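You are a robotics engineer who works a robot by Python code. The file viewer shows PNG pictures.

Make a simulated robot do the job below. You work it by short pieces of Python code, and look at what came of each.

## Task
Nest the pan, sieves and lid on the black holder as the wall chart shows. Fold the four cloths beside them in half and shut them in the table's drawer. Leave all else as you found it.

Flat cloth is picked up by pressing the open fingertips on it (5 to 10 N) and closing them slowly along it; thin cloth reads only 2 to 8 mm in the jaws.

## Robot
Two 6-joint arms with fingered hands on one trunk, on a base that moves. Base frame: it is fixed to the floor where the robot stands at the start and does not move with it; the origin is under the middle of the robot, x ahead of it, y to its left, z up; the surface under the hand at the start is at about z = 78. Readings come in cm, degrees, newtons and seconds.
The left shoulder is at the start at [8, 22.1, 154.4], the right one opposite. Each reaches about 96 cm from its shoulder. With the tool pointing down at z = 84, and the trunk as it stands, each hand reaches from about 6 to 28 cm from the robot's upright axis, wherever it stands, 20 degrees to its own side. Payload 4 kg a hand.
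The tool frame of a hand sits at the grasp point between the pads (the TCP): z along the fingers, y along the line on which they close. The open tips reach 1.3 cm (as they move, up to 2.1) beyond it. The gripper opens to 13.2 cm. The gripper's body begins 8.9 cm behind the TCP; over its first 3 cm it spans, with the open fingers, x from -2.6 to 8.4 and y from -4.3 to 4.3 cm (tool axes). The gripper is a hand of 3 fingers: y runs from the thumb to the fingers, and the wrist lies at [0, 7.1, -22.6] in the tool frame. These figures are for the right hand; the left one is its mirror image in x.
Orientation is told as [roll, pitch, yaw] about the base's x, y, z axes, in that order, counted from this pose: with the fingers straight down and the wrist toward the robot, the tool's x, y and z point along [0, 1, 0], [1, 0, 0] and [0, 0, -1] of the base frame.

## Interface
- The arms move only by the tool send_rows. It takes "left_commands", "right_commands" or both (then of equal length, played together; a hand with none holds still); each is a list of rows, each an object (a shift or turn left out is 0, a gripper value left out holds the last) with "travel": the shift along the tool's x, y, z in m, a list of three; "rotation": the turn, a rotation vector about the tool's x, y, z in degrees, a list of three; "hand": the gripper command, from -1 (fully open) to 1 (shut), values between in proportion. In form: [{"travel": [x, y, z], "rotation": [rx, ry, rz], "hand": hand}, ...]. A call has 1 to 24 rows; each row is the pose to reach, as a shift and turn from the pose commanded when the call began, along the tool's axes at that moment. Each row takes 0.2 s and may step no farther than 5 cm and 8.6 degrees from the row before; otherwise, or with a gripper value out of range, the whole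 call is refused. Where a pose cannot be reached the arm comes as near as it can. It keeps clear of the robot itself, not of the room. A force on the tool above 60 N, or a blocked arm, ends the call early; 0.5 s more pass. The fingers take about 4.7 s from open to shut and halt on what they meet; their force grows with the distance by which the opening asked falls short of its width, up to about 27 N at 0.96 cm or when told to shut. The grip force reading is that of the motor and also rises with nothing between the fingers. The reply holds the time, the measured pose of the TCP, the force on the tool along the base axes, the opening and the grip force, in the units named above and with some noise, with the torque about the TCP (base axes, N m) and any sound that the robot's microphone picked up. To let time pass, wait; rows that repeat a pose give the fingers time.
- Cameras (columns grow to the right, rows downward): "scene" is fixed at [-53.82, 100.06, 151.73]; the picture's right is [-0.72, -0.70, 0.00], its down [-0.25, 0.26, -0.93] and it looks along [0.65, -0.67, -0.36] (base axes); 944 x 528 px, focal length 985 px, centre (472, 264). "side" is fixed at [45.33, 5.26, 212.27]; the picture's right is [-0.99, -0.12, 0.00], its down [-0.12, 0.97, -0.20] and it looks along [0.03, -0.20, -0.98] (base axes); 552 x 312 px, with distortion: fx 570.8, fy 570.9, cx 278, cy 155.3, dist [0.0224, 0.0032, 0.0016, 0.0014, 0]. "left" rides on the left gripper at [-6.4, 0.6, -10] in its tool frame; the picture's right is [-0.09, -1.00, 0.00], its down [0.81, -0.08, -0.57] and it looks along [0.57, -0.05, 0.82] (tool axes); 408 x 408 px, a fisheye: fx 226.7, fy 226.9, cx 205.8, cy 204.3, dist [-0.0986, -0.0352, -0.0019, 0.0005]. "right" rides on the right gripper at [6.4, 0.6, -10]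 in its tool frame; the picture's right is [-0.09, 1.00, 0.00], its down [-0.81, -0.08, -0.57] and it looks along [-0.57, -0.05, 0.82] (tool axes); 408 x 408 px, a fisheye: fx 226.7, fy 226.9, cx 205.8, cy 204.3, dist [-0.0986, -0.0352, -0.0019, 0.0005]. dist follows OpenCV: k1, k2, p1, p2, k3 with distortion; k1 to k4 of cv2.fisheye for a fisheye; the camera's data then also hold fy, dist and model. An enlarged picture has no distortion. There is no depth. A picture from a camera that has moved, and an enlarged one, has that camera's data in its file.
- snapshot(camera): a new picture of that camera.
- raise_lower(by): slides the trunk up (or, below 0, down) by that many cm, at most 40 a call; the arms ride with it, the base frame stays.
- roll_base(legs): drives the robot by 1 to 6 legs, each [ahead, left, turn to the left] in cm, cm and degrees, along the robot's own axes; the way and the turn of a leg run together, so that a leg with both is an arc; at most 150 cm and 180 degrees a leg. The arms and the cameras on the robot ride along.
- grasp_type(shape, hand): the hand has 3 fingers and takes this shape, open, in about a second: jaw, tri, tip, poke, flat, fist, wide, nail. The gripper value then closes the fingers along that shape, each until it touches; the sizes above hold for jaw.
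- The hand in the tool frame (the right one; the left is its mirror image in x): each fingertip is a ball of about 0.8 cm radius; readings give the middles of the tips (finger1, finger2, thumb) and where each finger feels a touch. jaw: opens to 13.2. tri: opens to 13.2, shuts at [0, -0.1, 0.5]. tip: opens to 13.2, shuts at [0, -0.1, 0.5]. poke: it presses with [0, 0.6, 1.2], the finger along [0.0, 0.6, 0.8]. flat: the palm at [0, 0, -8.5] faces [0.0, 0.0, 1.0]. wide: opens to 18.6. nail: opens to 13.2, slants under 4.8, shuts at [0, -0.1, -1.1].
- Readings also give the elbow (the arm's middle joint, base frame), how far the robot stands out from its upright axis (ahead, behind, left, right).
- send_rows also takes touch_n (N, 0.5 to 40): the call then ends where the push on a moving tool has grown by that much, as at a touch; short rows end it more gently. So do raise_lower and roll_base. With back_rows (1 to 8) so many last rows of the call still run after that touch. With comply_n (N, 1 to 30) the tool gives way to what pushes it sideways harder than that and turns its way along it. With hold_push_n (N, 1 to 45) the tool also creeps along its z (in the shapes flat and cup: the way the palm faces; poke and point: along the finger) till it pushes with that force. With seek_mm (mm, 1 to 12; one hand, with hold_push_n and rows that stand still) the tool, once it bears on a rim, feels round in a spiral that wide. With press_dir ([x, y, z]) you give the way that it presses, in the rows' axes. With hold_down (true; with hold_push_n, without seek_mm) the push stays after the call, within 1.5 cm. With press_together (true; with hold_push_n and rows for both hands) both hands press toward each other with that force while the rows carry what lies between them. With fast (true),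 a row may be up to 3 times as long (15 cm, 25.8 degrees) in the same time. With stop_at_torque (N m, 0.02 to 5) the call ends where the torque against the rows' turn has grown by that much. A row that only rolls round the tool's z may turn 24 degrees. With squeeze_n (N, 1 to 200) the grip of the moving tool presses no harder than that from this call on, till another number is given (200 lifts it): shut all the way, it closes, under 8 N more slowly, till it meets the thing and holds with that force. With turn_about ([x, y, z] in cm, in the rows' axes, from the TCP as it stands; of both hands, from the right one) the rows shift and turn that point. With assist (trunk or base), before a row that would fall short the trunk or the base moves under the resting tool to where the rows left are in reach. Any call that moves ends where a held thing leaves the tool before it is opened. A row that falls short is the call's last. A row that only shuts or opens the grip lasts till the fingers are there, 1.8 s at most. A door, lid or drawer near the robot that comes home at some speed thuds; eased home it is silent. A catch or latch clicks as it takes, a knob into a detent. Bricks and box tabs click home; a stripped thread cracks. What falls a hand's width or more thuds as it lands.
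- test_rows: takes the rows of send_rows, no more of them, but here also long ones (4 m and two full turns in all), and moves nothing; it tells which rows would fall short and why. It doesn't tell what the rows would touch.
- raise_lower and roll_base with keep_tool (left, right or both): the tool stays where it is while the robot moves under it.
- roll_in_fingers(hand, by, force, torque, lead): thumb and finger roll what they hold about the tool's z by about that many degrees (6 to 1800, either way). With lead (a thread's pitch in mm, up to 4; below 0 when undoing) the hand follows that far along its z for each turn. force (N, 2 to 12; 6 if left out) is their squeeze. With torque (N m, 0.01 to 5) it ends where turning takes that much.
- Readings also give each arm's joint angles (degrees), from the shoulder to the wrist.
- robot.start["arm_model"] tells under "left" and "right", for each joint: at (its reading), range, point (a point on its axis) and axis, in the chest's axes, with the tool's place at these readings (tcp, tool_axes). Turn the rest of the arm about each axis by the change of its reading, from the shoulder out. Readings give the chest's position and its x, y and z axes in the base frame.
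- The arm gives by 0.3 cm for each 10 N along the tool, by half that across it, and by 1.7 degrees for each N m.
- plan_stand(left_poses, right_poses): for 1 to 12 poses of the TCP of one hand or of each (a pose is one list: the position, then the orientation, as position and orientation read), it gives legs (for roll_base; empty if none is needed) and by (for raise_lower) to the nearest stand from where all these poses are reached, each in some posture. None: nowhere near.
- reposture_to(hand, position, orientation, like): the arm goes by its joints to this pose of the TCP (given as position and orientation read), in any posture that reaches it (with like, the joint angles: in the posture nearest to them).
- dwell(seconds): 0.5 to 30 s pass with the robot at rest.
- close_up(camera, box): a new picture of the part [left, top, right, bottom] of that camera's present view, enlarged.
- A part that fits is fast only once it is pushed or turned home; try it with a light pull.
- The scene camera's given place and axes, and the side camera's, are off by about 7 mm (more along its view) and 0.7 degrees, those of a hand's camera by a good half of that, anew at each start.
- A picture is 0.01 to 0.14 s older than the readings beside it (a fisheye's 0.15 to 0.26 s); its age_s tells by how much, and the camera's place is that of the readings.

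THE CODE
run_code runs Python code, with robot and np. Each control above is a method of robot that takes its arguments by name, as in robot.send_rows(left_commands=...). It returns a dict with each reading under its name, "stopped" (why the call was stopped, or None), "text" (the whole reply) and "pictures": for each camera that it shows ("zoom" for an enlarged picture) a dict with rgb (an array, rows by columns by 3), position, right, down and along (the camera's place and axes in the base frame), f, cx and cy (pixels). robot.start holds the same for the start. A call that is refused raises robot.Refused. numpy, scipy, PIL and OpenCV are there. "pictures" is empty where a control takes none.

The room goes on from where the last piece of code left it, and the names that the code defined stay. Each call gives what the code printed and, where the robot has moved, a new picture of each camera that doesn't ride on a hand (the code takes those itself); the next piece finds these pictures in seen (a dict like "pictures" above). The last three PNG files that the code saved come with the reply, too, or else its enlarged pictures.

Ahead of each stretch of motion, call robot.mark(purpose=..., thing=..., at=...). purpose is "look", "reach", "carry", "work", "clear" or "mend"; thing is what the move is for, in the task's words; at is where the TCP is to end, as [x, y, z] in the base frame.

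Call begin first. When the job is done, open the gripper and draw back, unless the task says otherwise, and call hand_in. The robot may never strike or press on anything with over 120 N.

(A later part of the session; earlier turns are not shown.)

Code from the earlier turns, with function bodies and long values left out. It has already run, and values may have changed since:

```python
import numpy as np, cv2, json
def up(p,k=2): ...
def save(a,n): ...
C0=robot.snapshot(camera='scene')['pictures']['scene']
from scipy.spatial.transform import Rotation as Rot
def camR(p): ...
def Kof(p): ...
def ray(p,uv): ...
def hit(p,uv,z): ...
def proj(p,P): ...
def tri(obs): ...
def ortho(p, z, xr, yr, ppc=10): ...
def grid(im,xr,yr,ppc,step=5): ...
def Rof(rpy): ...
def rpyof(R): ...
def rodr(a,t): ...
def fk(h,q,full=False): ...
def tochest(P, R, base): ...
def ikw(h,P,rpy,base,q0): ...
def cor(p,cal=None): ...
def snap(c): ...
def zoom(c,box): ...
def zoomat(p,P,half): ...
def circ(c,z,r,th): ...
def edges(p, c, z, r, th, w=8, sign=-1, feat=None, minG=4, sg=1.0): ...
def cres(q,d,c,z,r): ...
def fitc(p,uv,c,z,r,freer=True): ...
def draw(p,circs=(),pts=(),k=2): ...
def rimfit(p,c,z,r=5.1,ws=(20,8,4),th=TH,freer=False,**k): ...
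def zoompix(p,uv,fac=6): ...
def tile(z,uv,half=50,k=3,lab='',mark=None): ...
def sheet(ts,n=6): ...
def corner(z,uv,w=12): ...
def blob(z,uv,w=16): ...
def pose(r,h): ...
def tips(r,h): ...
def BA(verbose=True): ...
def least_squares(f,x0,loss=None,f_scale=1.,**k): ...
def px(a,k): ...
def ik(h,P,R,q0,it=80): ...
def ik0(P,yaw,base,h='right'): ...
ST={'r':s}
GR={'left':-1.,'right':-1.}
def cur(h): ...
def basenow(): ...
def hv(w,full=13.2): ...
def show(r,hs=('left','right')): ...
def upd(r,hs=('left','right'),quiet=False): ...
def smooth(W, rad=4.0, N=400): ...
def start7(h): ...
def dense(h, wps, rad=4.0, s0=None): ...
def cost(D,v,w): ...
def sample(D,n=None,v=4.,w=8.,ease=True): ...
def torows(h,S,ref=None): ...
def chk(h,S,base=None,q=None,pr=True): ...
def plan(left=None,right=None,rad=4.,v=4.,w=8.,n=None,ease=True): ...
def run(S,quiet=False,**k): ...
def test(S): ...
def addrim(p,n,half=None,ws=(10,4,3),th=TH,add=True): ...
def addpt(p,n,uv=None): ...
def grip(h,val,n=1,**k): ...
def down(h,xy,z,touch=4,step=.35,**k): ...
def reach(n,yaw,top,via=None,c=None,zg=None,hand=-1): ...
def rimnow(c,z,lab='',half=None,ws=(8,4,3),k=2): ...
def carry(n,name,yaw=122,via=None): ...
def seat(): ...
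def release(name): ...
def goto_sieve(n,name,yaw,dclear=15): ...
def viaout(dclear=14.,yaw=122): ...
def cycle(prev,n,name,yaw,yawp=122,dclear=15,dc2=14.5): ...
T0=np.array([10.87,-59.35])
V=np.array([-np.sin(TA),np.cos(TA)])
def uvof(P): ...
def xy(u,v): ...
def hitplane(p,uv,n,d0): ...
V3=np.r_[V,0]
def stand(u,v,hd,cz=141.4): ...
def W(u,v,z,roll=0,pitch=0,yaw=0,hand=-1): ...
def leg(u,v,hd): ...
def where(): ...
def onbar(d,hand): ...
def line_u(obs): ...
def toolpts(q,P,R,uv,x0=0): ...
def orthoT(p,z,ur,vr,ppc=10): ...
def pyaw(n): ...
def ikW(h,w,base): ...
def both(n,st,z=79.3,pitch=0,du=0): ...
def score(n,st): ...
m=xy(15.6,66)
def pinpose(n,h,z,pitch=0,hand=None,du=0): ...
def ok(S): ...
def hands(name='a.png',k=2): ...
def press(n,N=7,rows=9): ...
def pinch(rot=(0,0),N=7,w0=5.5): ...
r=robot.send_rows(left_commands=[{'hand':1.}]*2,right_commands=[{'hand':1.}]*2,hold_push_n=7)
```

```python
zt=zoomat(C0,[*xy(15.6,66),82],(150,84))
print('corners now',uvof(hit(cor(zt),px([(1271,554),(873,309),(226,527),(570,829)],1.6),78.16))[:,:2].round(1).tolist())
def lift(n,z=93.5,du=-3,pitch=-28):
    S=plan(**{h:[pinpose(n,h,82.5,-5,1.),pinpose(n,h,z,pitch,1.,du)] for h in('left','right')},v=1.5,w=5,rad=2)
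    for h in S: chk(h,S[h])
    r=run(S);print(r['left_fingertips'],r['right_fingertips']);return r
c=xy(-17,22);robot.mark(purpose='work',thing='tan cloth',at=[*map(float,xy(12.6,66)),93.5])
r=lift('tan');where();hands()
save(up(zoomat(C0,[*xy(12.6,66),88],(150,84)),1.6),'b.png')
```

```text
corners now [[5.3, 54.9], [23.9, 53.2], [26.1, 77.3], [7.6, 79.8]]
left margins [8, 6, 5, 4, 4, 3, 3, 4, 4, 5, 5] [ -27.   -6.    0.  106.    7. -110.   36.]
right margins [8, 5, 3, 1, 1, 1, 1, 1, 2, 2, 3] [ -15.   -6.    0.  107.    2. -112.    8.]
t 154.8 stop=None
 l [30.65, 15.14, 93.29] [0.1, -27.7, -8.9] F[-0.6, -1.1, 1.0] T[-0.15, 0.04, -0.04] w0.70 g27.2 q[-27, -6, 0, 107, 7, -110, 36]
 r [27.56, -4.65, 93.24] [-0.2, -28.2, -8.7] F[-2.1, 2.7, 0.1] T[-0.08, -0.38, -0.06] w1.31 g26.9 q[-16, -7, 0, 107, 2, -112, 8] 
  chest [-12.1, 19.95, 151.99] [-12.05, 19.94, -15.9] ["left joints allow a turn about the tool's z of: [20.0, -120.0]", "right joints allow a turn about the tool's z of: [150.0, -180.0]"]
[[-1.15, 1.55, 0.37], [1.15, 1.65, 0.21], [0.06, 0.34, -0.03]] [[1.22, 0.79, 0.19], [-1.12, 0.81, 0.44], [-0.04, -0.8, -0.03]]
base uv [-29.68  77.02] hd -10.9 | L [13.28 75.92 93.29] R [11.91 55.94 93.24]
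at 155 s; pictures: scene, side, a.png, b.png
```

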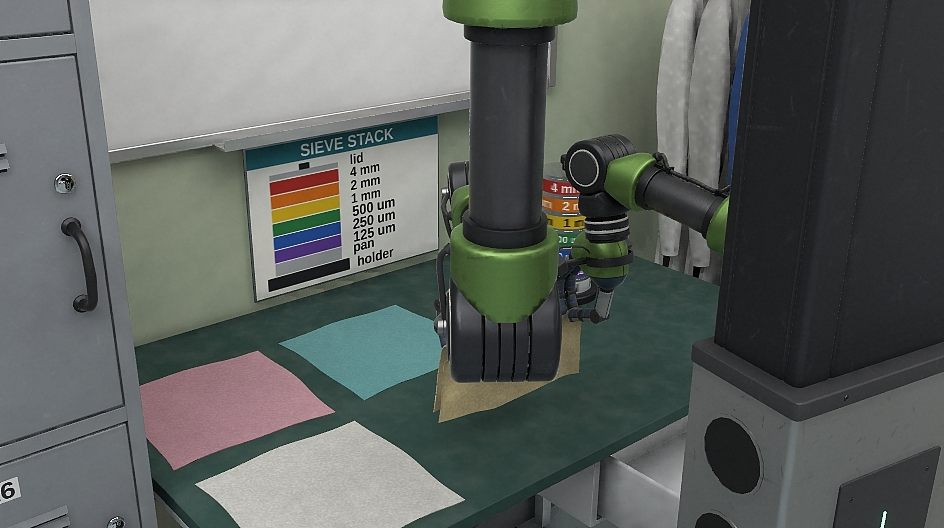

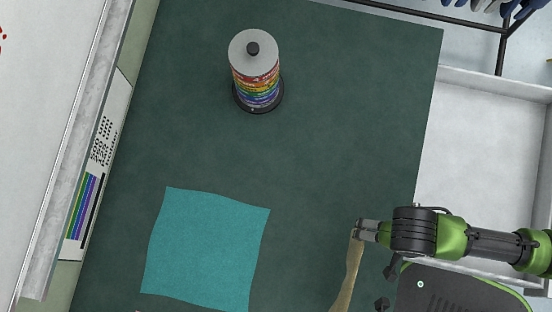

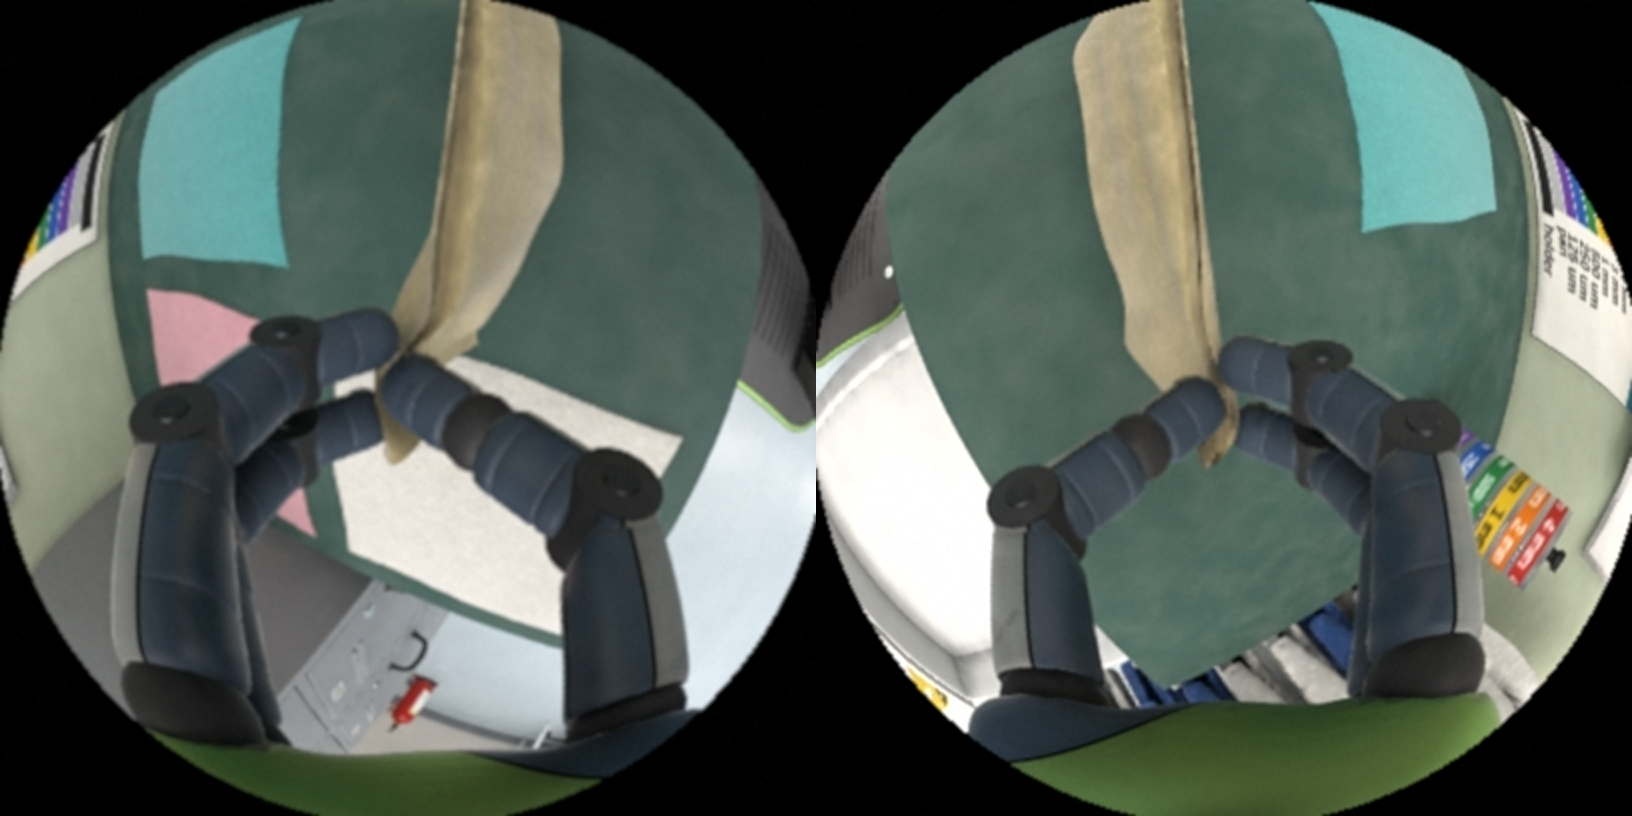

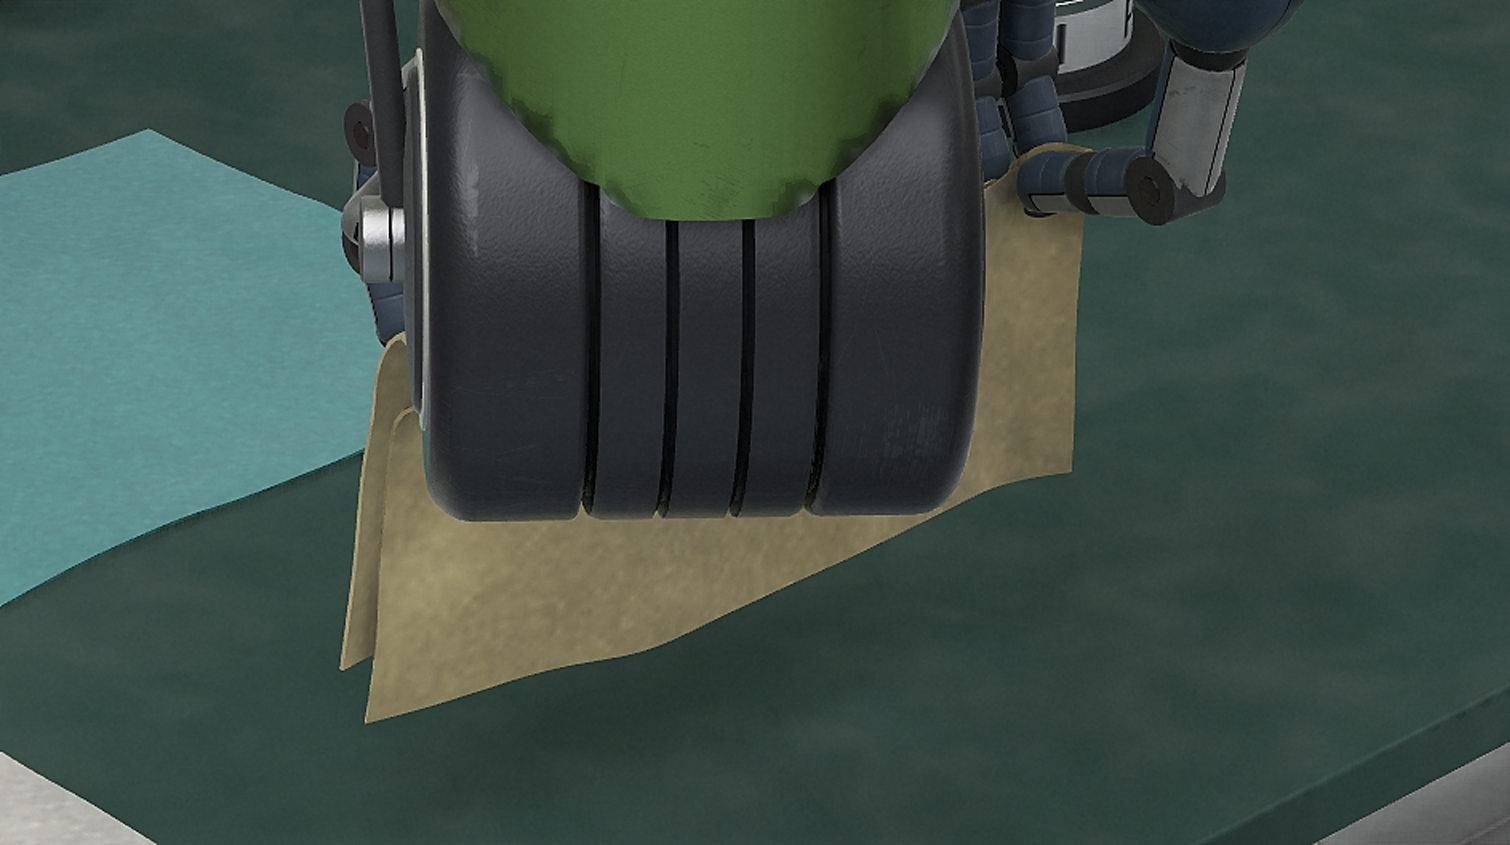

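```python
zt=zoomat(C0,[*xy(12.6,66),88],(150,84));q=cor(zt)
print('right bottom',uvof(hitplane(q,px([(1071,471),(1085,150)],1.6),V3,T0@V+53.9)),'left bottom',uvof(hitplane(q,px([(365,722),(342,669),(395,336),(410,410)],1.6),V3,T0@V+78.8)))
def arc(lg,st=None,N=15):
    if st is None:
        x,y,h=ST['r']['robot x, y, heading'];p=uvof(np.array([x,y]))[0];h+=4.95
    else: p=np.array(st[:2],float);h=st[2]
    out=[]
    for t in np.linspace(0,1,N):
        th=np.radians(lg[2])*t+1e-9;M=np.array([[np.sin(th),-(1-np.cos(th))],[1-np.cos(th),np.sin(th)]])/th*t
        c,s_=np.cos(np.radians(h)),np.sin(np.radians(h));out.append([*(p+np.array([[c,-s_],[s_,c]])@M@np.array(lg[:2])),h+lg[2]*t])
    return np.array(out)
def boxd(P,u0,u1,v0,v1): return np.hypot(np.maximum(0,np.maximum(u0-P[:,0],P[:,0]-u1)),np.maximum(0,np.maximum(v0-P[:,1],P[:,1]-v1))).min()
def outline(x0,x1,y0,y1,n=14):
    a=np.linspace(x0,x1,n);b=np.linspace(y0,y1,n);return np.vstack([np.c_[a,0*a+y0],np.c_[a,0*a+y1],np.c_[0*b+x0,b],np.c_[0*b+x1,b]])
COL=outline(-26,-5,-12.5,12.5);BAS=outline(-29,24,-23.6,23.6)
def clear(lg,st=None):
    A=arc(lg,st);o=[]
    x,y,h=ST['r']['robot x, y, heading'];Rb=Rot.from_euler('z',h,degrees=True).as_matrix()[:2,:2]
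    H=np.array([(np.array(ST['r'][k+'_position'][:2])-[x,y])@Rb for k in('left','right')])
    for u,v,h in A:
        c,s_=np.cos(np.radians(h)),np.sin(np.radians(h));R2=np.array([[c,-s_],[s_,c]]);P=COL@R2.T+[u,v];B=BAS@R2.T+[u,v];Hh=H@R2.T+[u,v]
        o.append([min(boxd(P,-36,0,7,57.7),boxd(P,-36,-33.8,5,59.6)),boxd(P,0,72,0,112),boxd(B,15.5,72,107.5,130),np.linalg.norm(Hh-[42.3,25.8],axis=1).min()-5.2,boxd(Hh,26.9,72,114.6,200)])
    print('leg',np.round(lg,1),'clear col-drawer %.1f col-table %.1f base-leg %.1f hand-stack %.1f hand-locker %.1f'%tuple(np.min(o,0)))
for st in [(-17,62,-88),(-18,65,-88),(-19,65,-85)]: clear(leg(*st))
```

```text
right bottom [[11.52 53.9  82.79]
 [11.64 53.9  93.24]] left bottom [[14.29 78.8  82.44]
 [15.27 78.8  83.66]
 [12.94 78.8  94.63]
 [12.33 78.8  92.71]]
leg [ 21.2  -0.1 -77. ] clear col-drawer 6.2 col-table 4.7 base-leg 17.8 hand-stack 29.7 hand-locker 41.0
leg [ 18.1   1.2 -77. ] clear col-drawer 6.2 col-table 5.7 base-leg 16.7 hand-stack 31.4 hand-locker 41.0
leg [ 17.2  -0.1 -74. ] clear col-drawer 6.2 col-table 7.0 base-leg 17.8 hand-stack 31.5 hand-locker 41.0
at 155 s; pictures: 269_zoom.png
```

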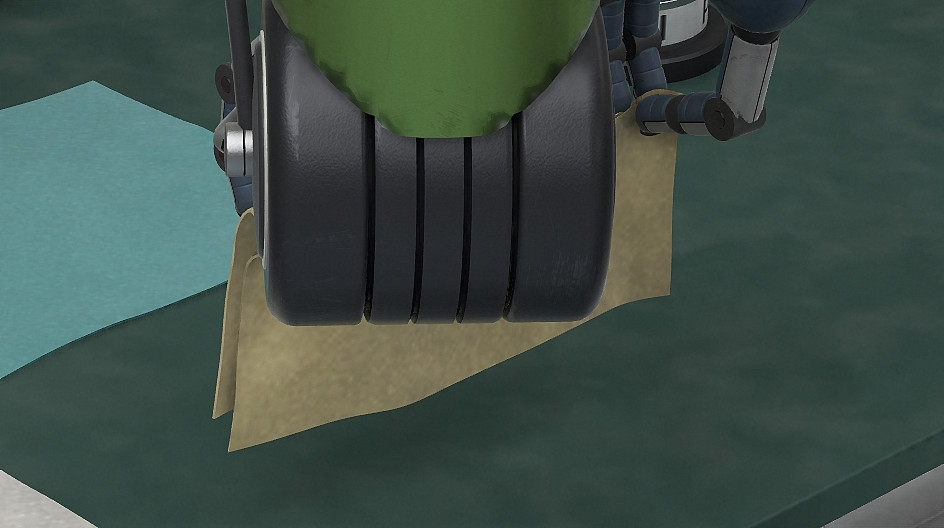

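```python
UC=-17.2;ZF=64.54
def dp(h,v,z,pitch=-28,hand=1.,sp=20.): return W(UC+(sp/2 if h=='left' else -sp/2),v,z,0,pitch,-90,hand)
def spacing(): return float(np.linalg.norm(cur('left')[0]-cur('right')[0]))
def lay(vt,L=10.4,dzf=0):
    sp=spacing();zf=ZF+dzf
    S1=plan(**{h:[dp(h,vt,zf+L+4.5,sp=sp),dp(h,vt+.3,zf+L+1,sp=sp)] for h in('left','right')},v=2.6,w=5,rad=3,ease=False)
    path=[(vt+1.4,zf+L-.4,-28),(vt+4.6,zf+L-1.6,-28),(vt+9.5,zf+5.3,-27),(vt+13,ZF+2.8+dzf,-25)]
    S={}
    for h in S1:
        D=dense(h,[dp(h,v,z,p,sp=sp) for v,z,p in path],1.5,S1[h][-1]);S[h]=np.vstack([S1[h],sample(D,13,ease=False)]);chk(h,S[h])
    return S
robot.mark(purpose='carry',thing='tan cloth',at=[*map(float,xy(UC,25.5)),67.3])
upd(robot.roll_base(legs=[leg(-18,64,-87)]));where()
hands('b.png')
S=lay(12.5);print(len(S['left']),spacing())
if ST['r']['left_grasp_force']>20 and ST['r']['right_grasp_force']>20 and ok(S):
    r=run(S);where();hands()
```

```text
t 159.1 stop=None
 l [4.61, -36.71, 93.31] [0.0, -27.8, -84.0] F[-1.8, 0.2, 1.3] T[0.01, 0.13, -0.02] w0.67 g27.1 q[-27, -6, 0, 107, 7, -110, 36]
 r [-15.31, -38.82, 93.33] [-0.2, -28.2, -83.8] F[3.2, 3.5, 0.9] T[-0.46, 0.1, -0.08] w1.25 g27.4 q[-15, -6, 0, 107, 2, -112, 8] 
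  chest [-1.65, 5.87, 151.99] [-1.81, 6.08, -91.4] []
base uv [-18.28  64.09] hd -86.5 | L [-8.19 22.02 93.31] R [-27.85  18.19  93.33]
left margins [8, 11, 15, 18, 22, 26, 32, 37, 39, 40, 40, 40, 41, 42, 43, 44, 45, 46, 47, 47, 45] [-26.   4.   0.  47.   6. -66.  19.]
right margins [7, 10, 14, 18, 22, 26, 31, 36, 37, 38, 39, 39, 40, 41, 42, 44, 45, 46, 47, 48, 49] [-22.   0.   0.  52.   7. -66.  22.]
21 20.03144777593472
every row is in reach
t 164.8 stop=None
 l [5.91, -33.37, 67.3] [0.0, -25.1, -95.0] F[-1.3, 0.7, 1.4] T[-0.01, 0.14, 0.0] w0.64 g26.9 q[-26, 4, 0, 48, 6, -66, 19]
 r [-13.99, -31.7, 67.39] [0.1, -25.2, -95.2] F[2.5, 2.3, 1.1] T[-0.35, 0.02, -0.03] w1.09 g26.8 q[-22, 0, 0, 53, 7, -66, 22] 
  chest [-1.66, 5.77, 151.99] [-1.81, 6.08, -91.3] ["left joints allow a turn about the tool's z of: [200.0, -120.0]", "right joints allow a turn about the tool's z of: [120.0, -210.0]"]
base uv [-18.28  64.09] hd -86.3 | L [-7.18 25.46 67.3 ] R [-27.15  25.4   67.39]
at 165 s; pictures: scene, side, b.png, a.png
```

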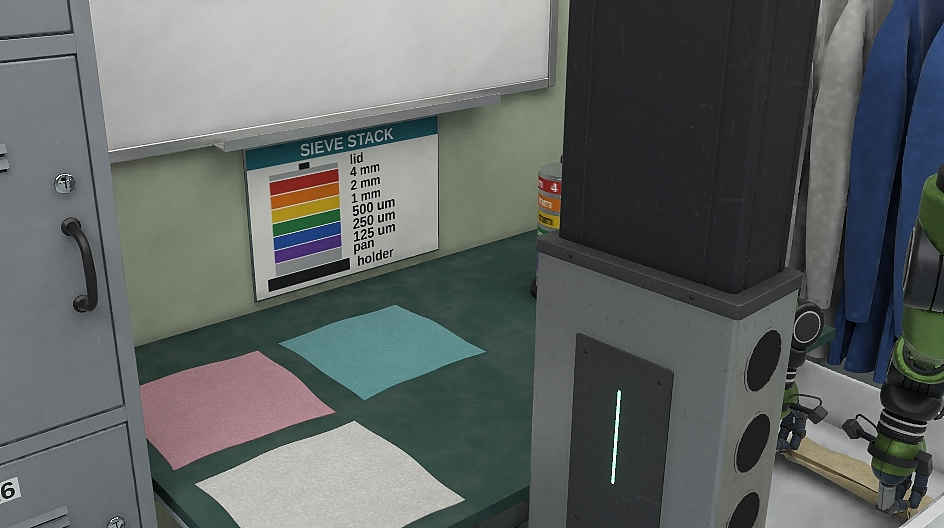

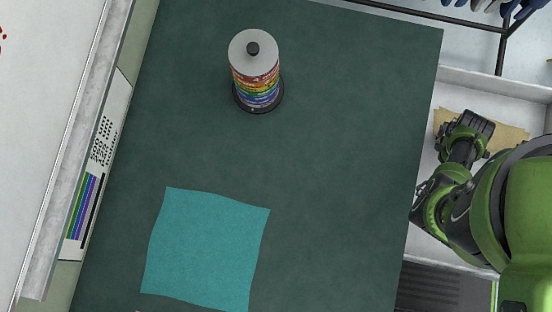

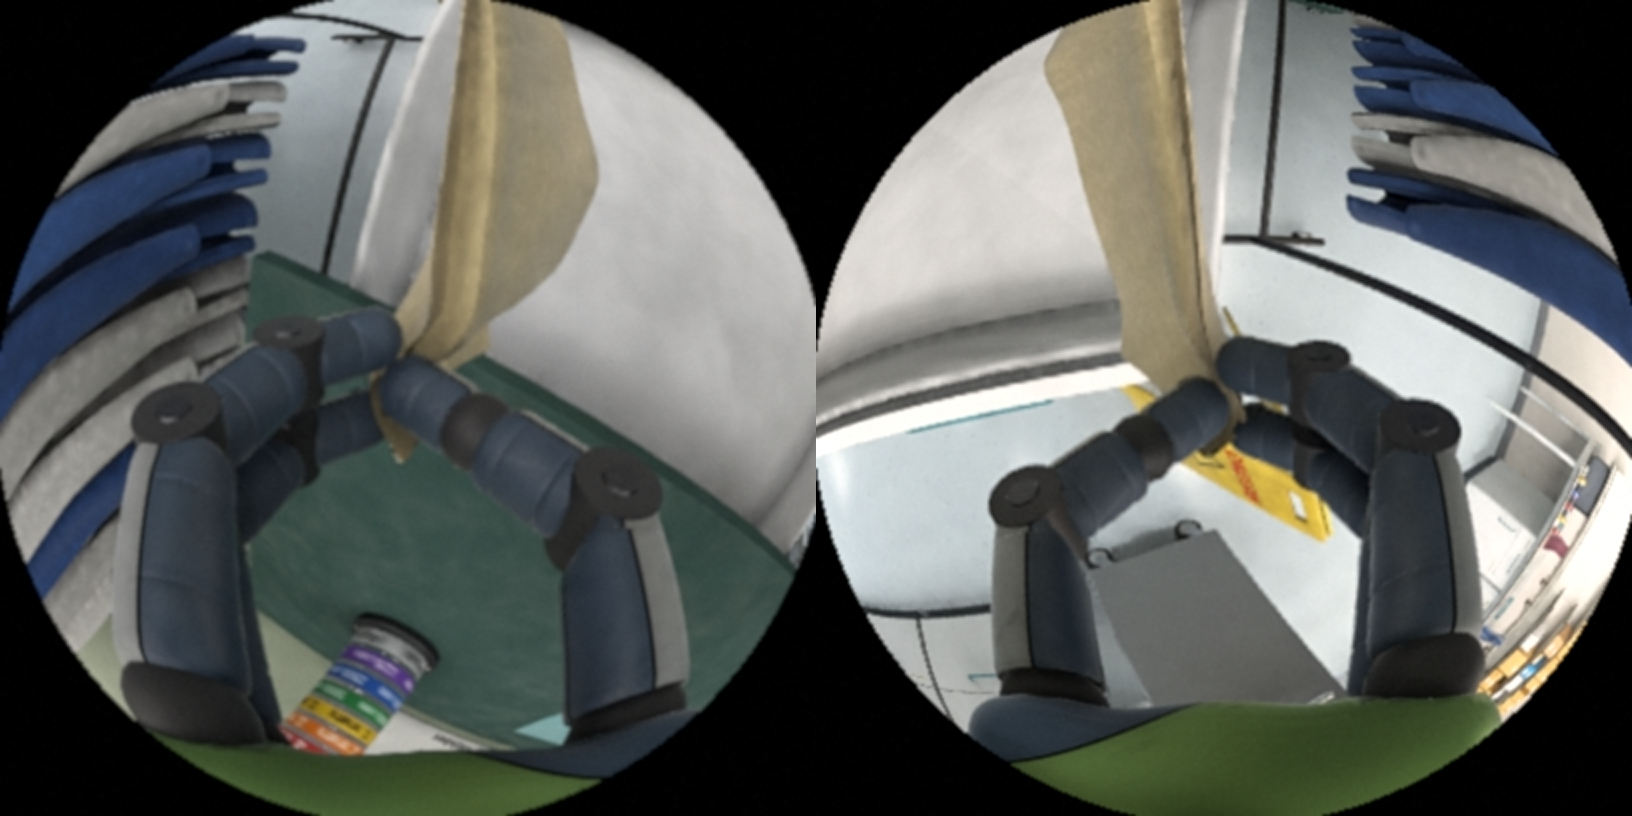

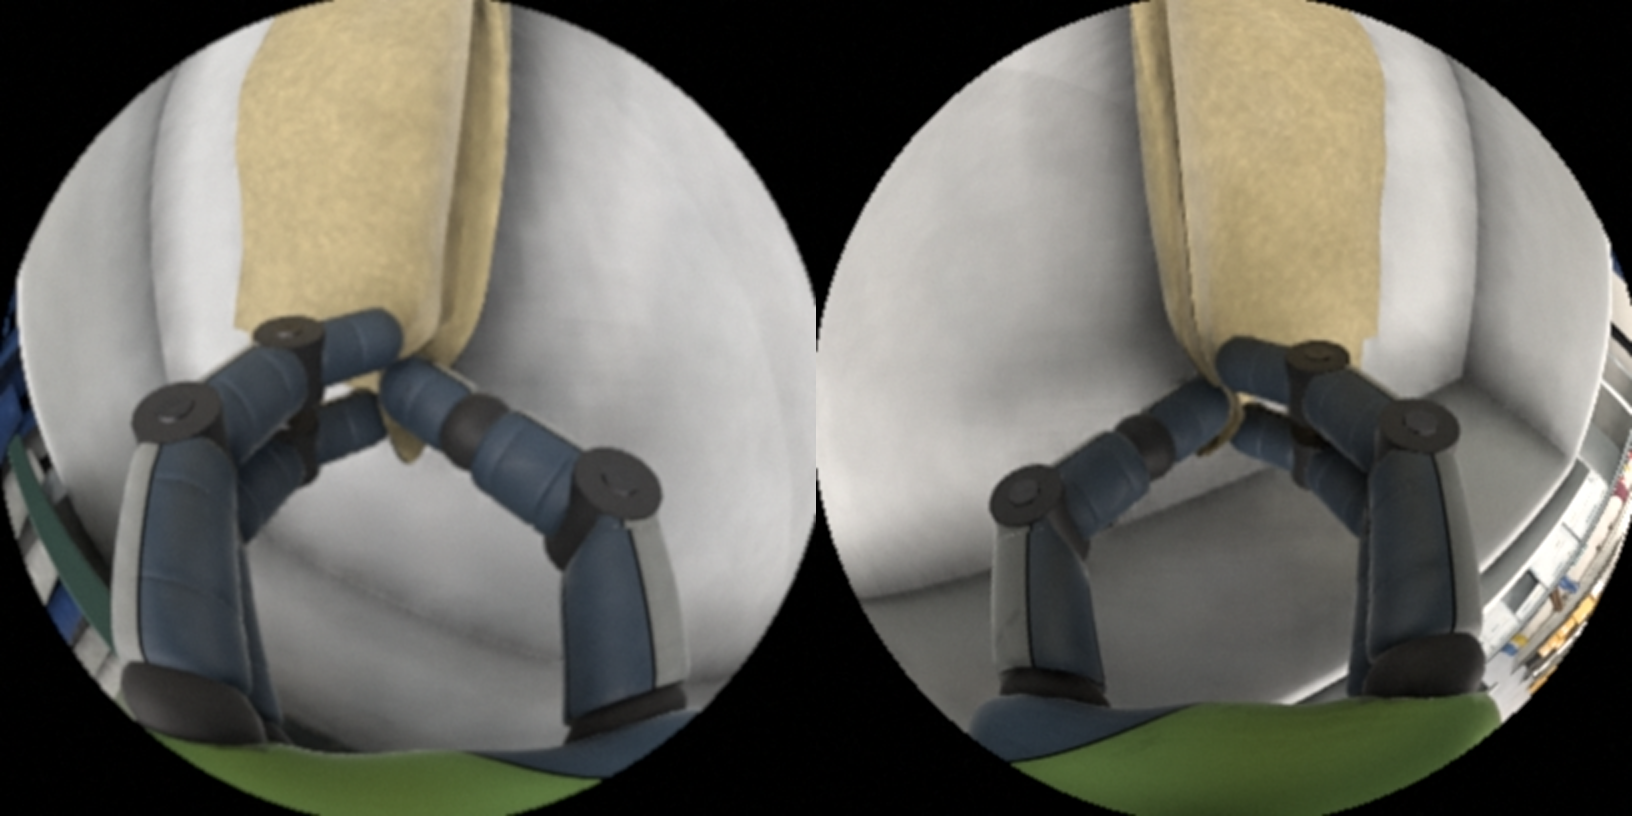

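```python
robot.mark(purpose='clear',thing='tan cloth',at=[*map(float,xy(UC,29)),88.])
r=grip(('left','right'),hv(2.9));hands()
save(up(zoom('scene',[770,400,944,528]),1.8),'b.png')
```

```text
t 165.9 stop=None
 l [5.98, -33.36, 67.33] [0.1, -25.0, -95.0] F[0.6, 0.4, 1.7] T[0.02, 0.07, 0.02] w3.01 g0.0 q[-26, 4, 0, 48, 6, -66, 19]
 r [-14.08, -31.68, 67.32] [0.1, -25.1, -95.2] F[0.2, 2.4, 1.3] T[-0.31, 0.02, -0.04] w3.04 g0.1 q[-22, 0, 0, 53, 7, -66, 22] 
  chest [-1.66, 5.75, 151.99] [-1.81, 6.08, -91.3] ['left_mean force: [-0.4, 0.3, 1.44]', 'right_mean force: [1.19, 2.41, 1.1]', "left joints allow a turn about the tool's z of: [200.0, -120.0]", "right joints allow a turn about the tool's z of: [120.0, -210.0]"]
  tips [[-1.19, 2.2, 0.44], [1.18, 2.39, 0.46], [0.01, -2.38, 0.41]]
  tips [[1.21, 2.23, 0.5], [-1.21, 2.31, 0.49], [0.01, -2.36, 0.4]]
at 166 s; pictures: scene, side, a.png, b.png
```

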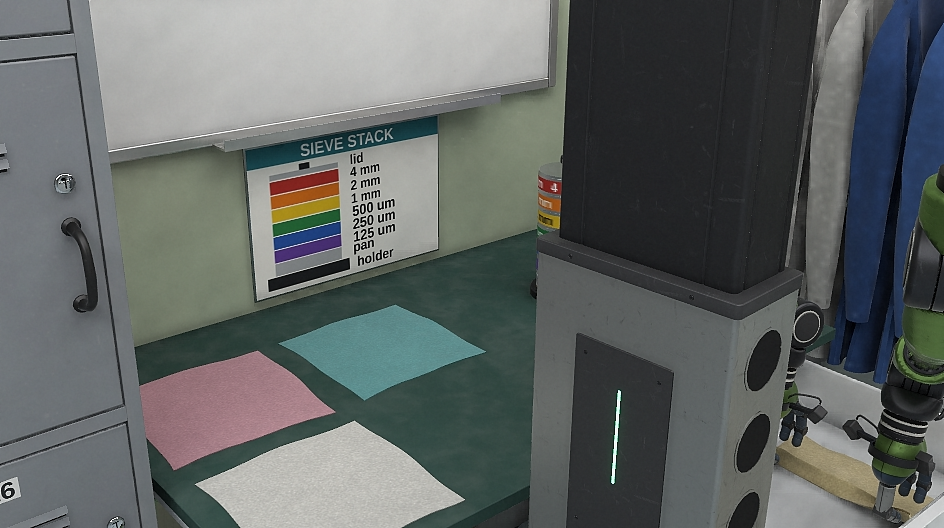

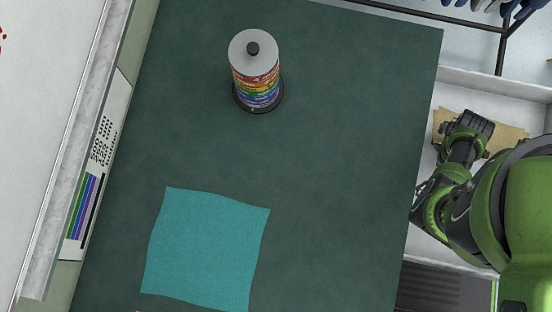

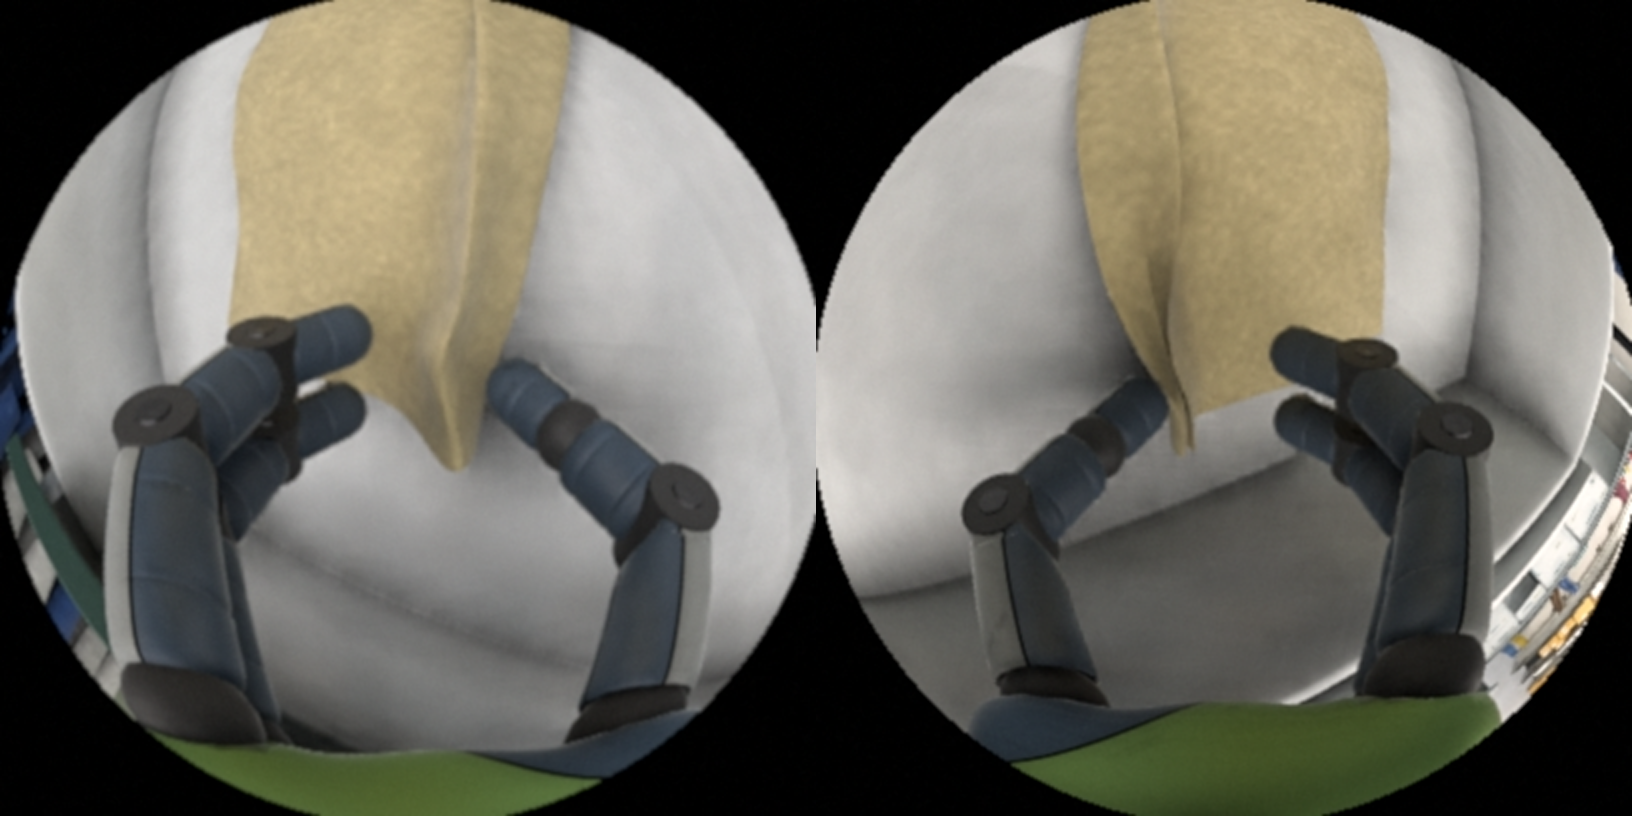

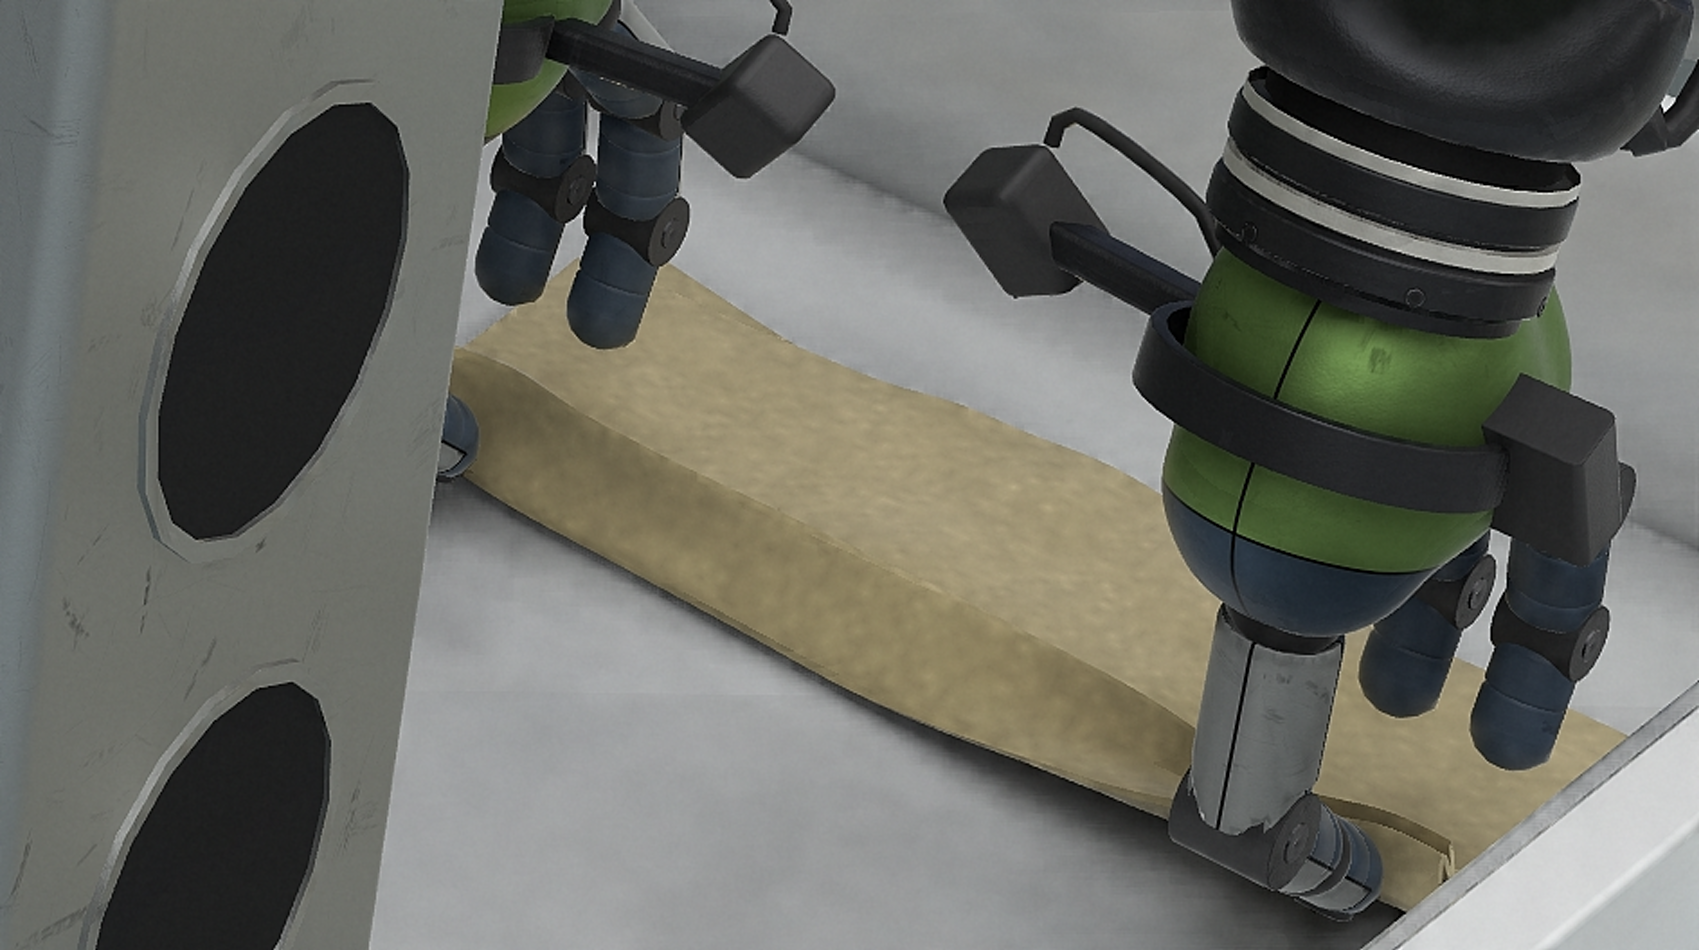

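```python
def withdraw(v0,z0,vend,hand,slide=5.):
    S=plan(**{h:[dp(h,v0+slide,z0+.1,-25,hv(2.9)),dp(h,v0+slide+.5,z0+6,-25,hv(2.9)),dp(h,vend,85,-25,hand)] for h in('left','right')},v=2.6,rad=[1.2,4])
    for h in S: chk(h,S[h])
    return run(S)
r=withdraw(25.45,67.3,23,hv(4));where();a,b=hands()
save(up(zoom('scene',[770,400,944,528]),1.8),'b.png')
ur=(-36,2);vr=(5,60)
save(np.hstack([grid(orthoT(a,65,ur,vr,14),ur,vr,14),grid(orthoT(b,65,ur,vr,14),ur,vr,14)]),'c.png')
```

```text
left margins [48, 48, 44, 39, 35, 30, 26, 23, 19, 16, 14] [ -24.   -7.    0.   93.    5. -101.   21.]
right margins [49, 48, 45, 40, 36, 31, 27, 23, 20, 16, 15] [ -20.  -10.    0.   96.    6. -100.   24.]
t 168.5 stop=None
 l [5.64, -35.82, 84.97] [0.0, -25.0, -95.0] F[0.7, 0.6, 0.9] T[-0.05, 0.11, -0.02] w4.00 g0.2 q[-24, -7, 0, 93, 5, -101, 21]
 r [-14.19, -34.15, 84.97] [0.1, -25.0, -94.7] F[-0.1, 2.1, 0.1] T[-0.32, 0.0, -0.03] w3.94 g0.0 q[-20, -10, 0, 96, 6, -100, 24] 
  chest [-1.66, 5.78, 151.99] [-1.81, 6.08, -91.3] ["left joints allow a turn about the tool's z of: [190.0, -140.0]", "right joints allow a turn about the tool's z of: [130.0, -200.0]"]
base uv [-18.28  64.09] hd -86.3 | L [-7.24 22.99 84.97] R [-27.14  22.94  84.97]
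at 169 s; pictures: scene, side, a.png, b.png, c.png
```

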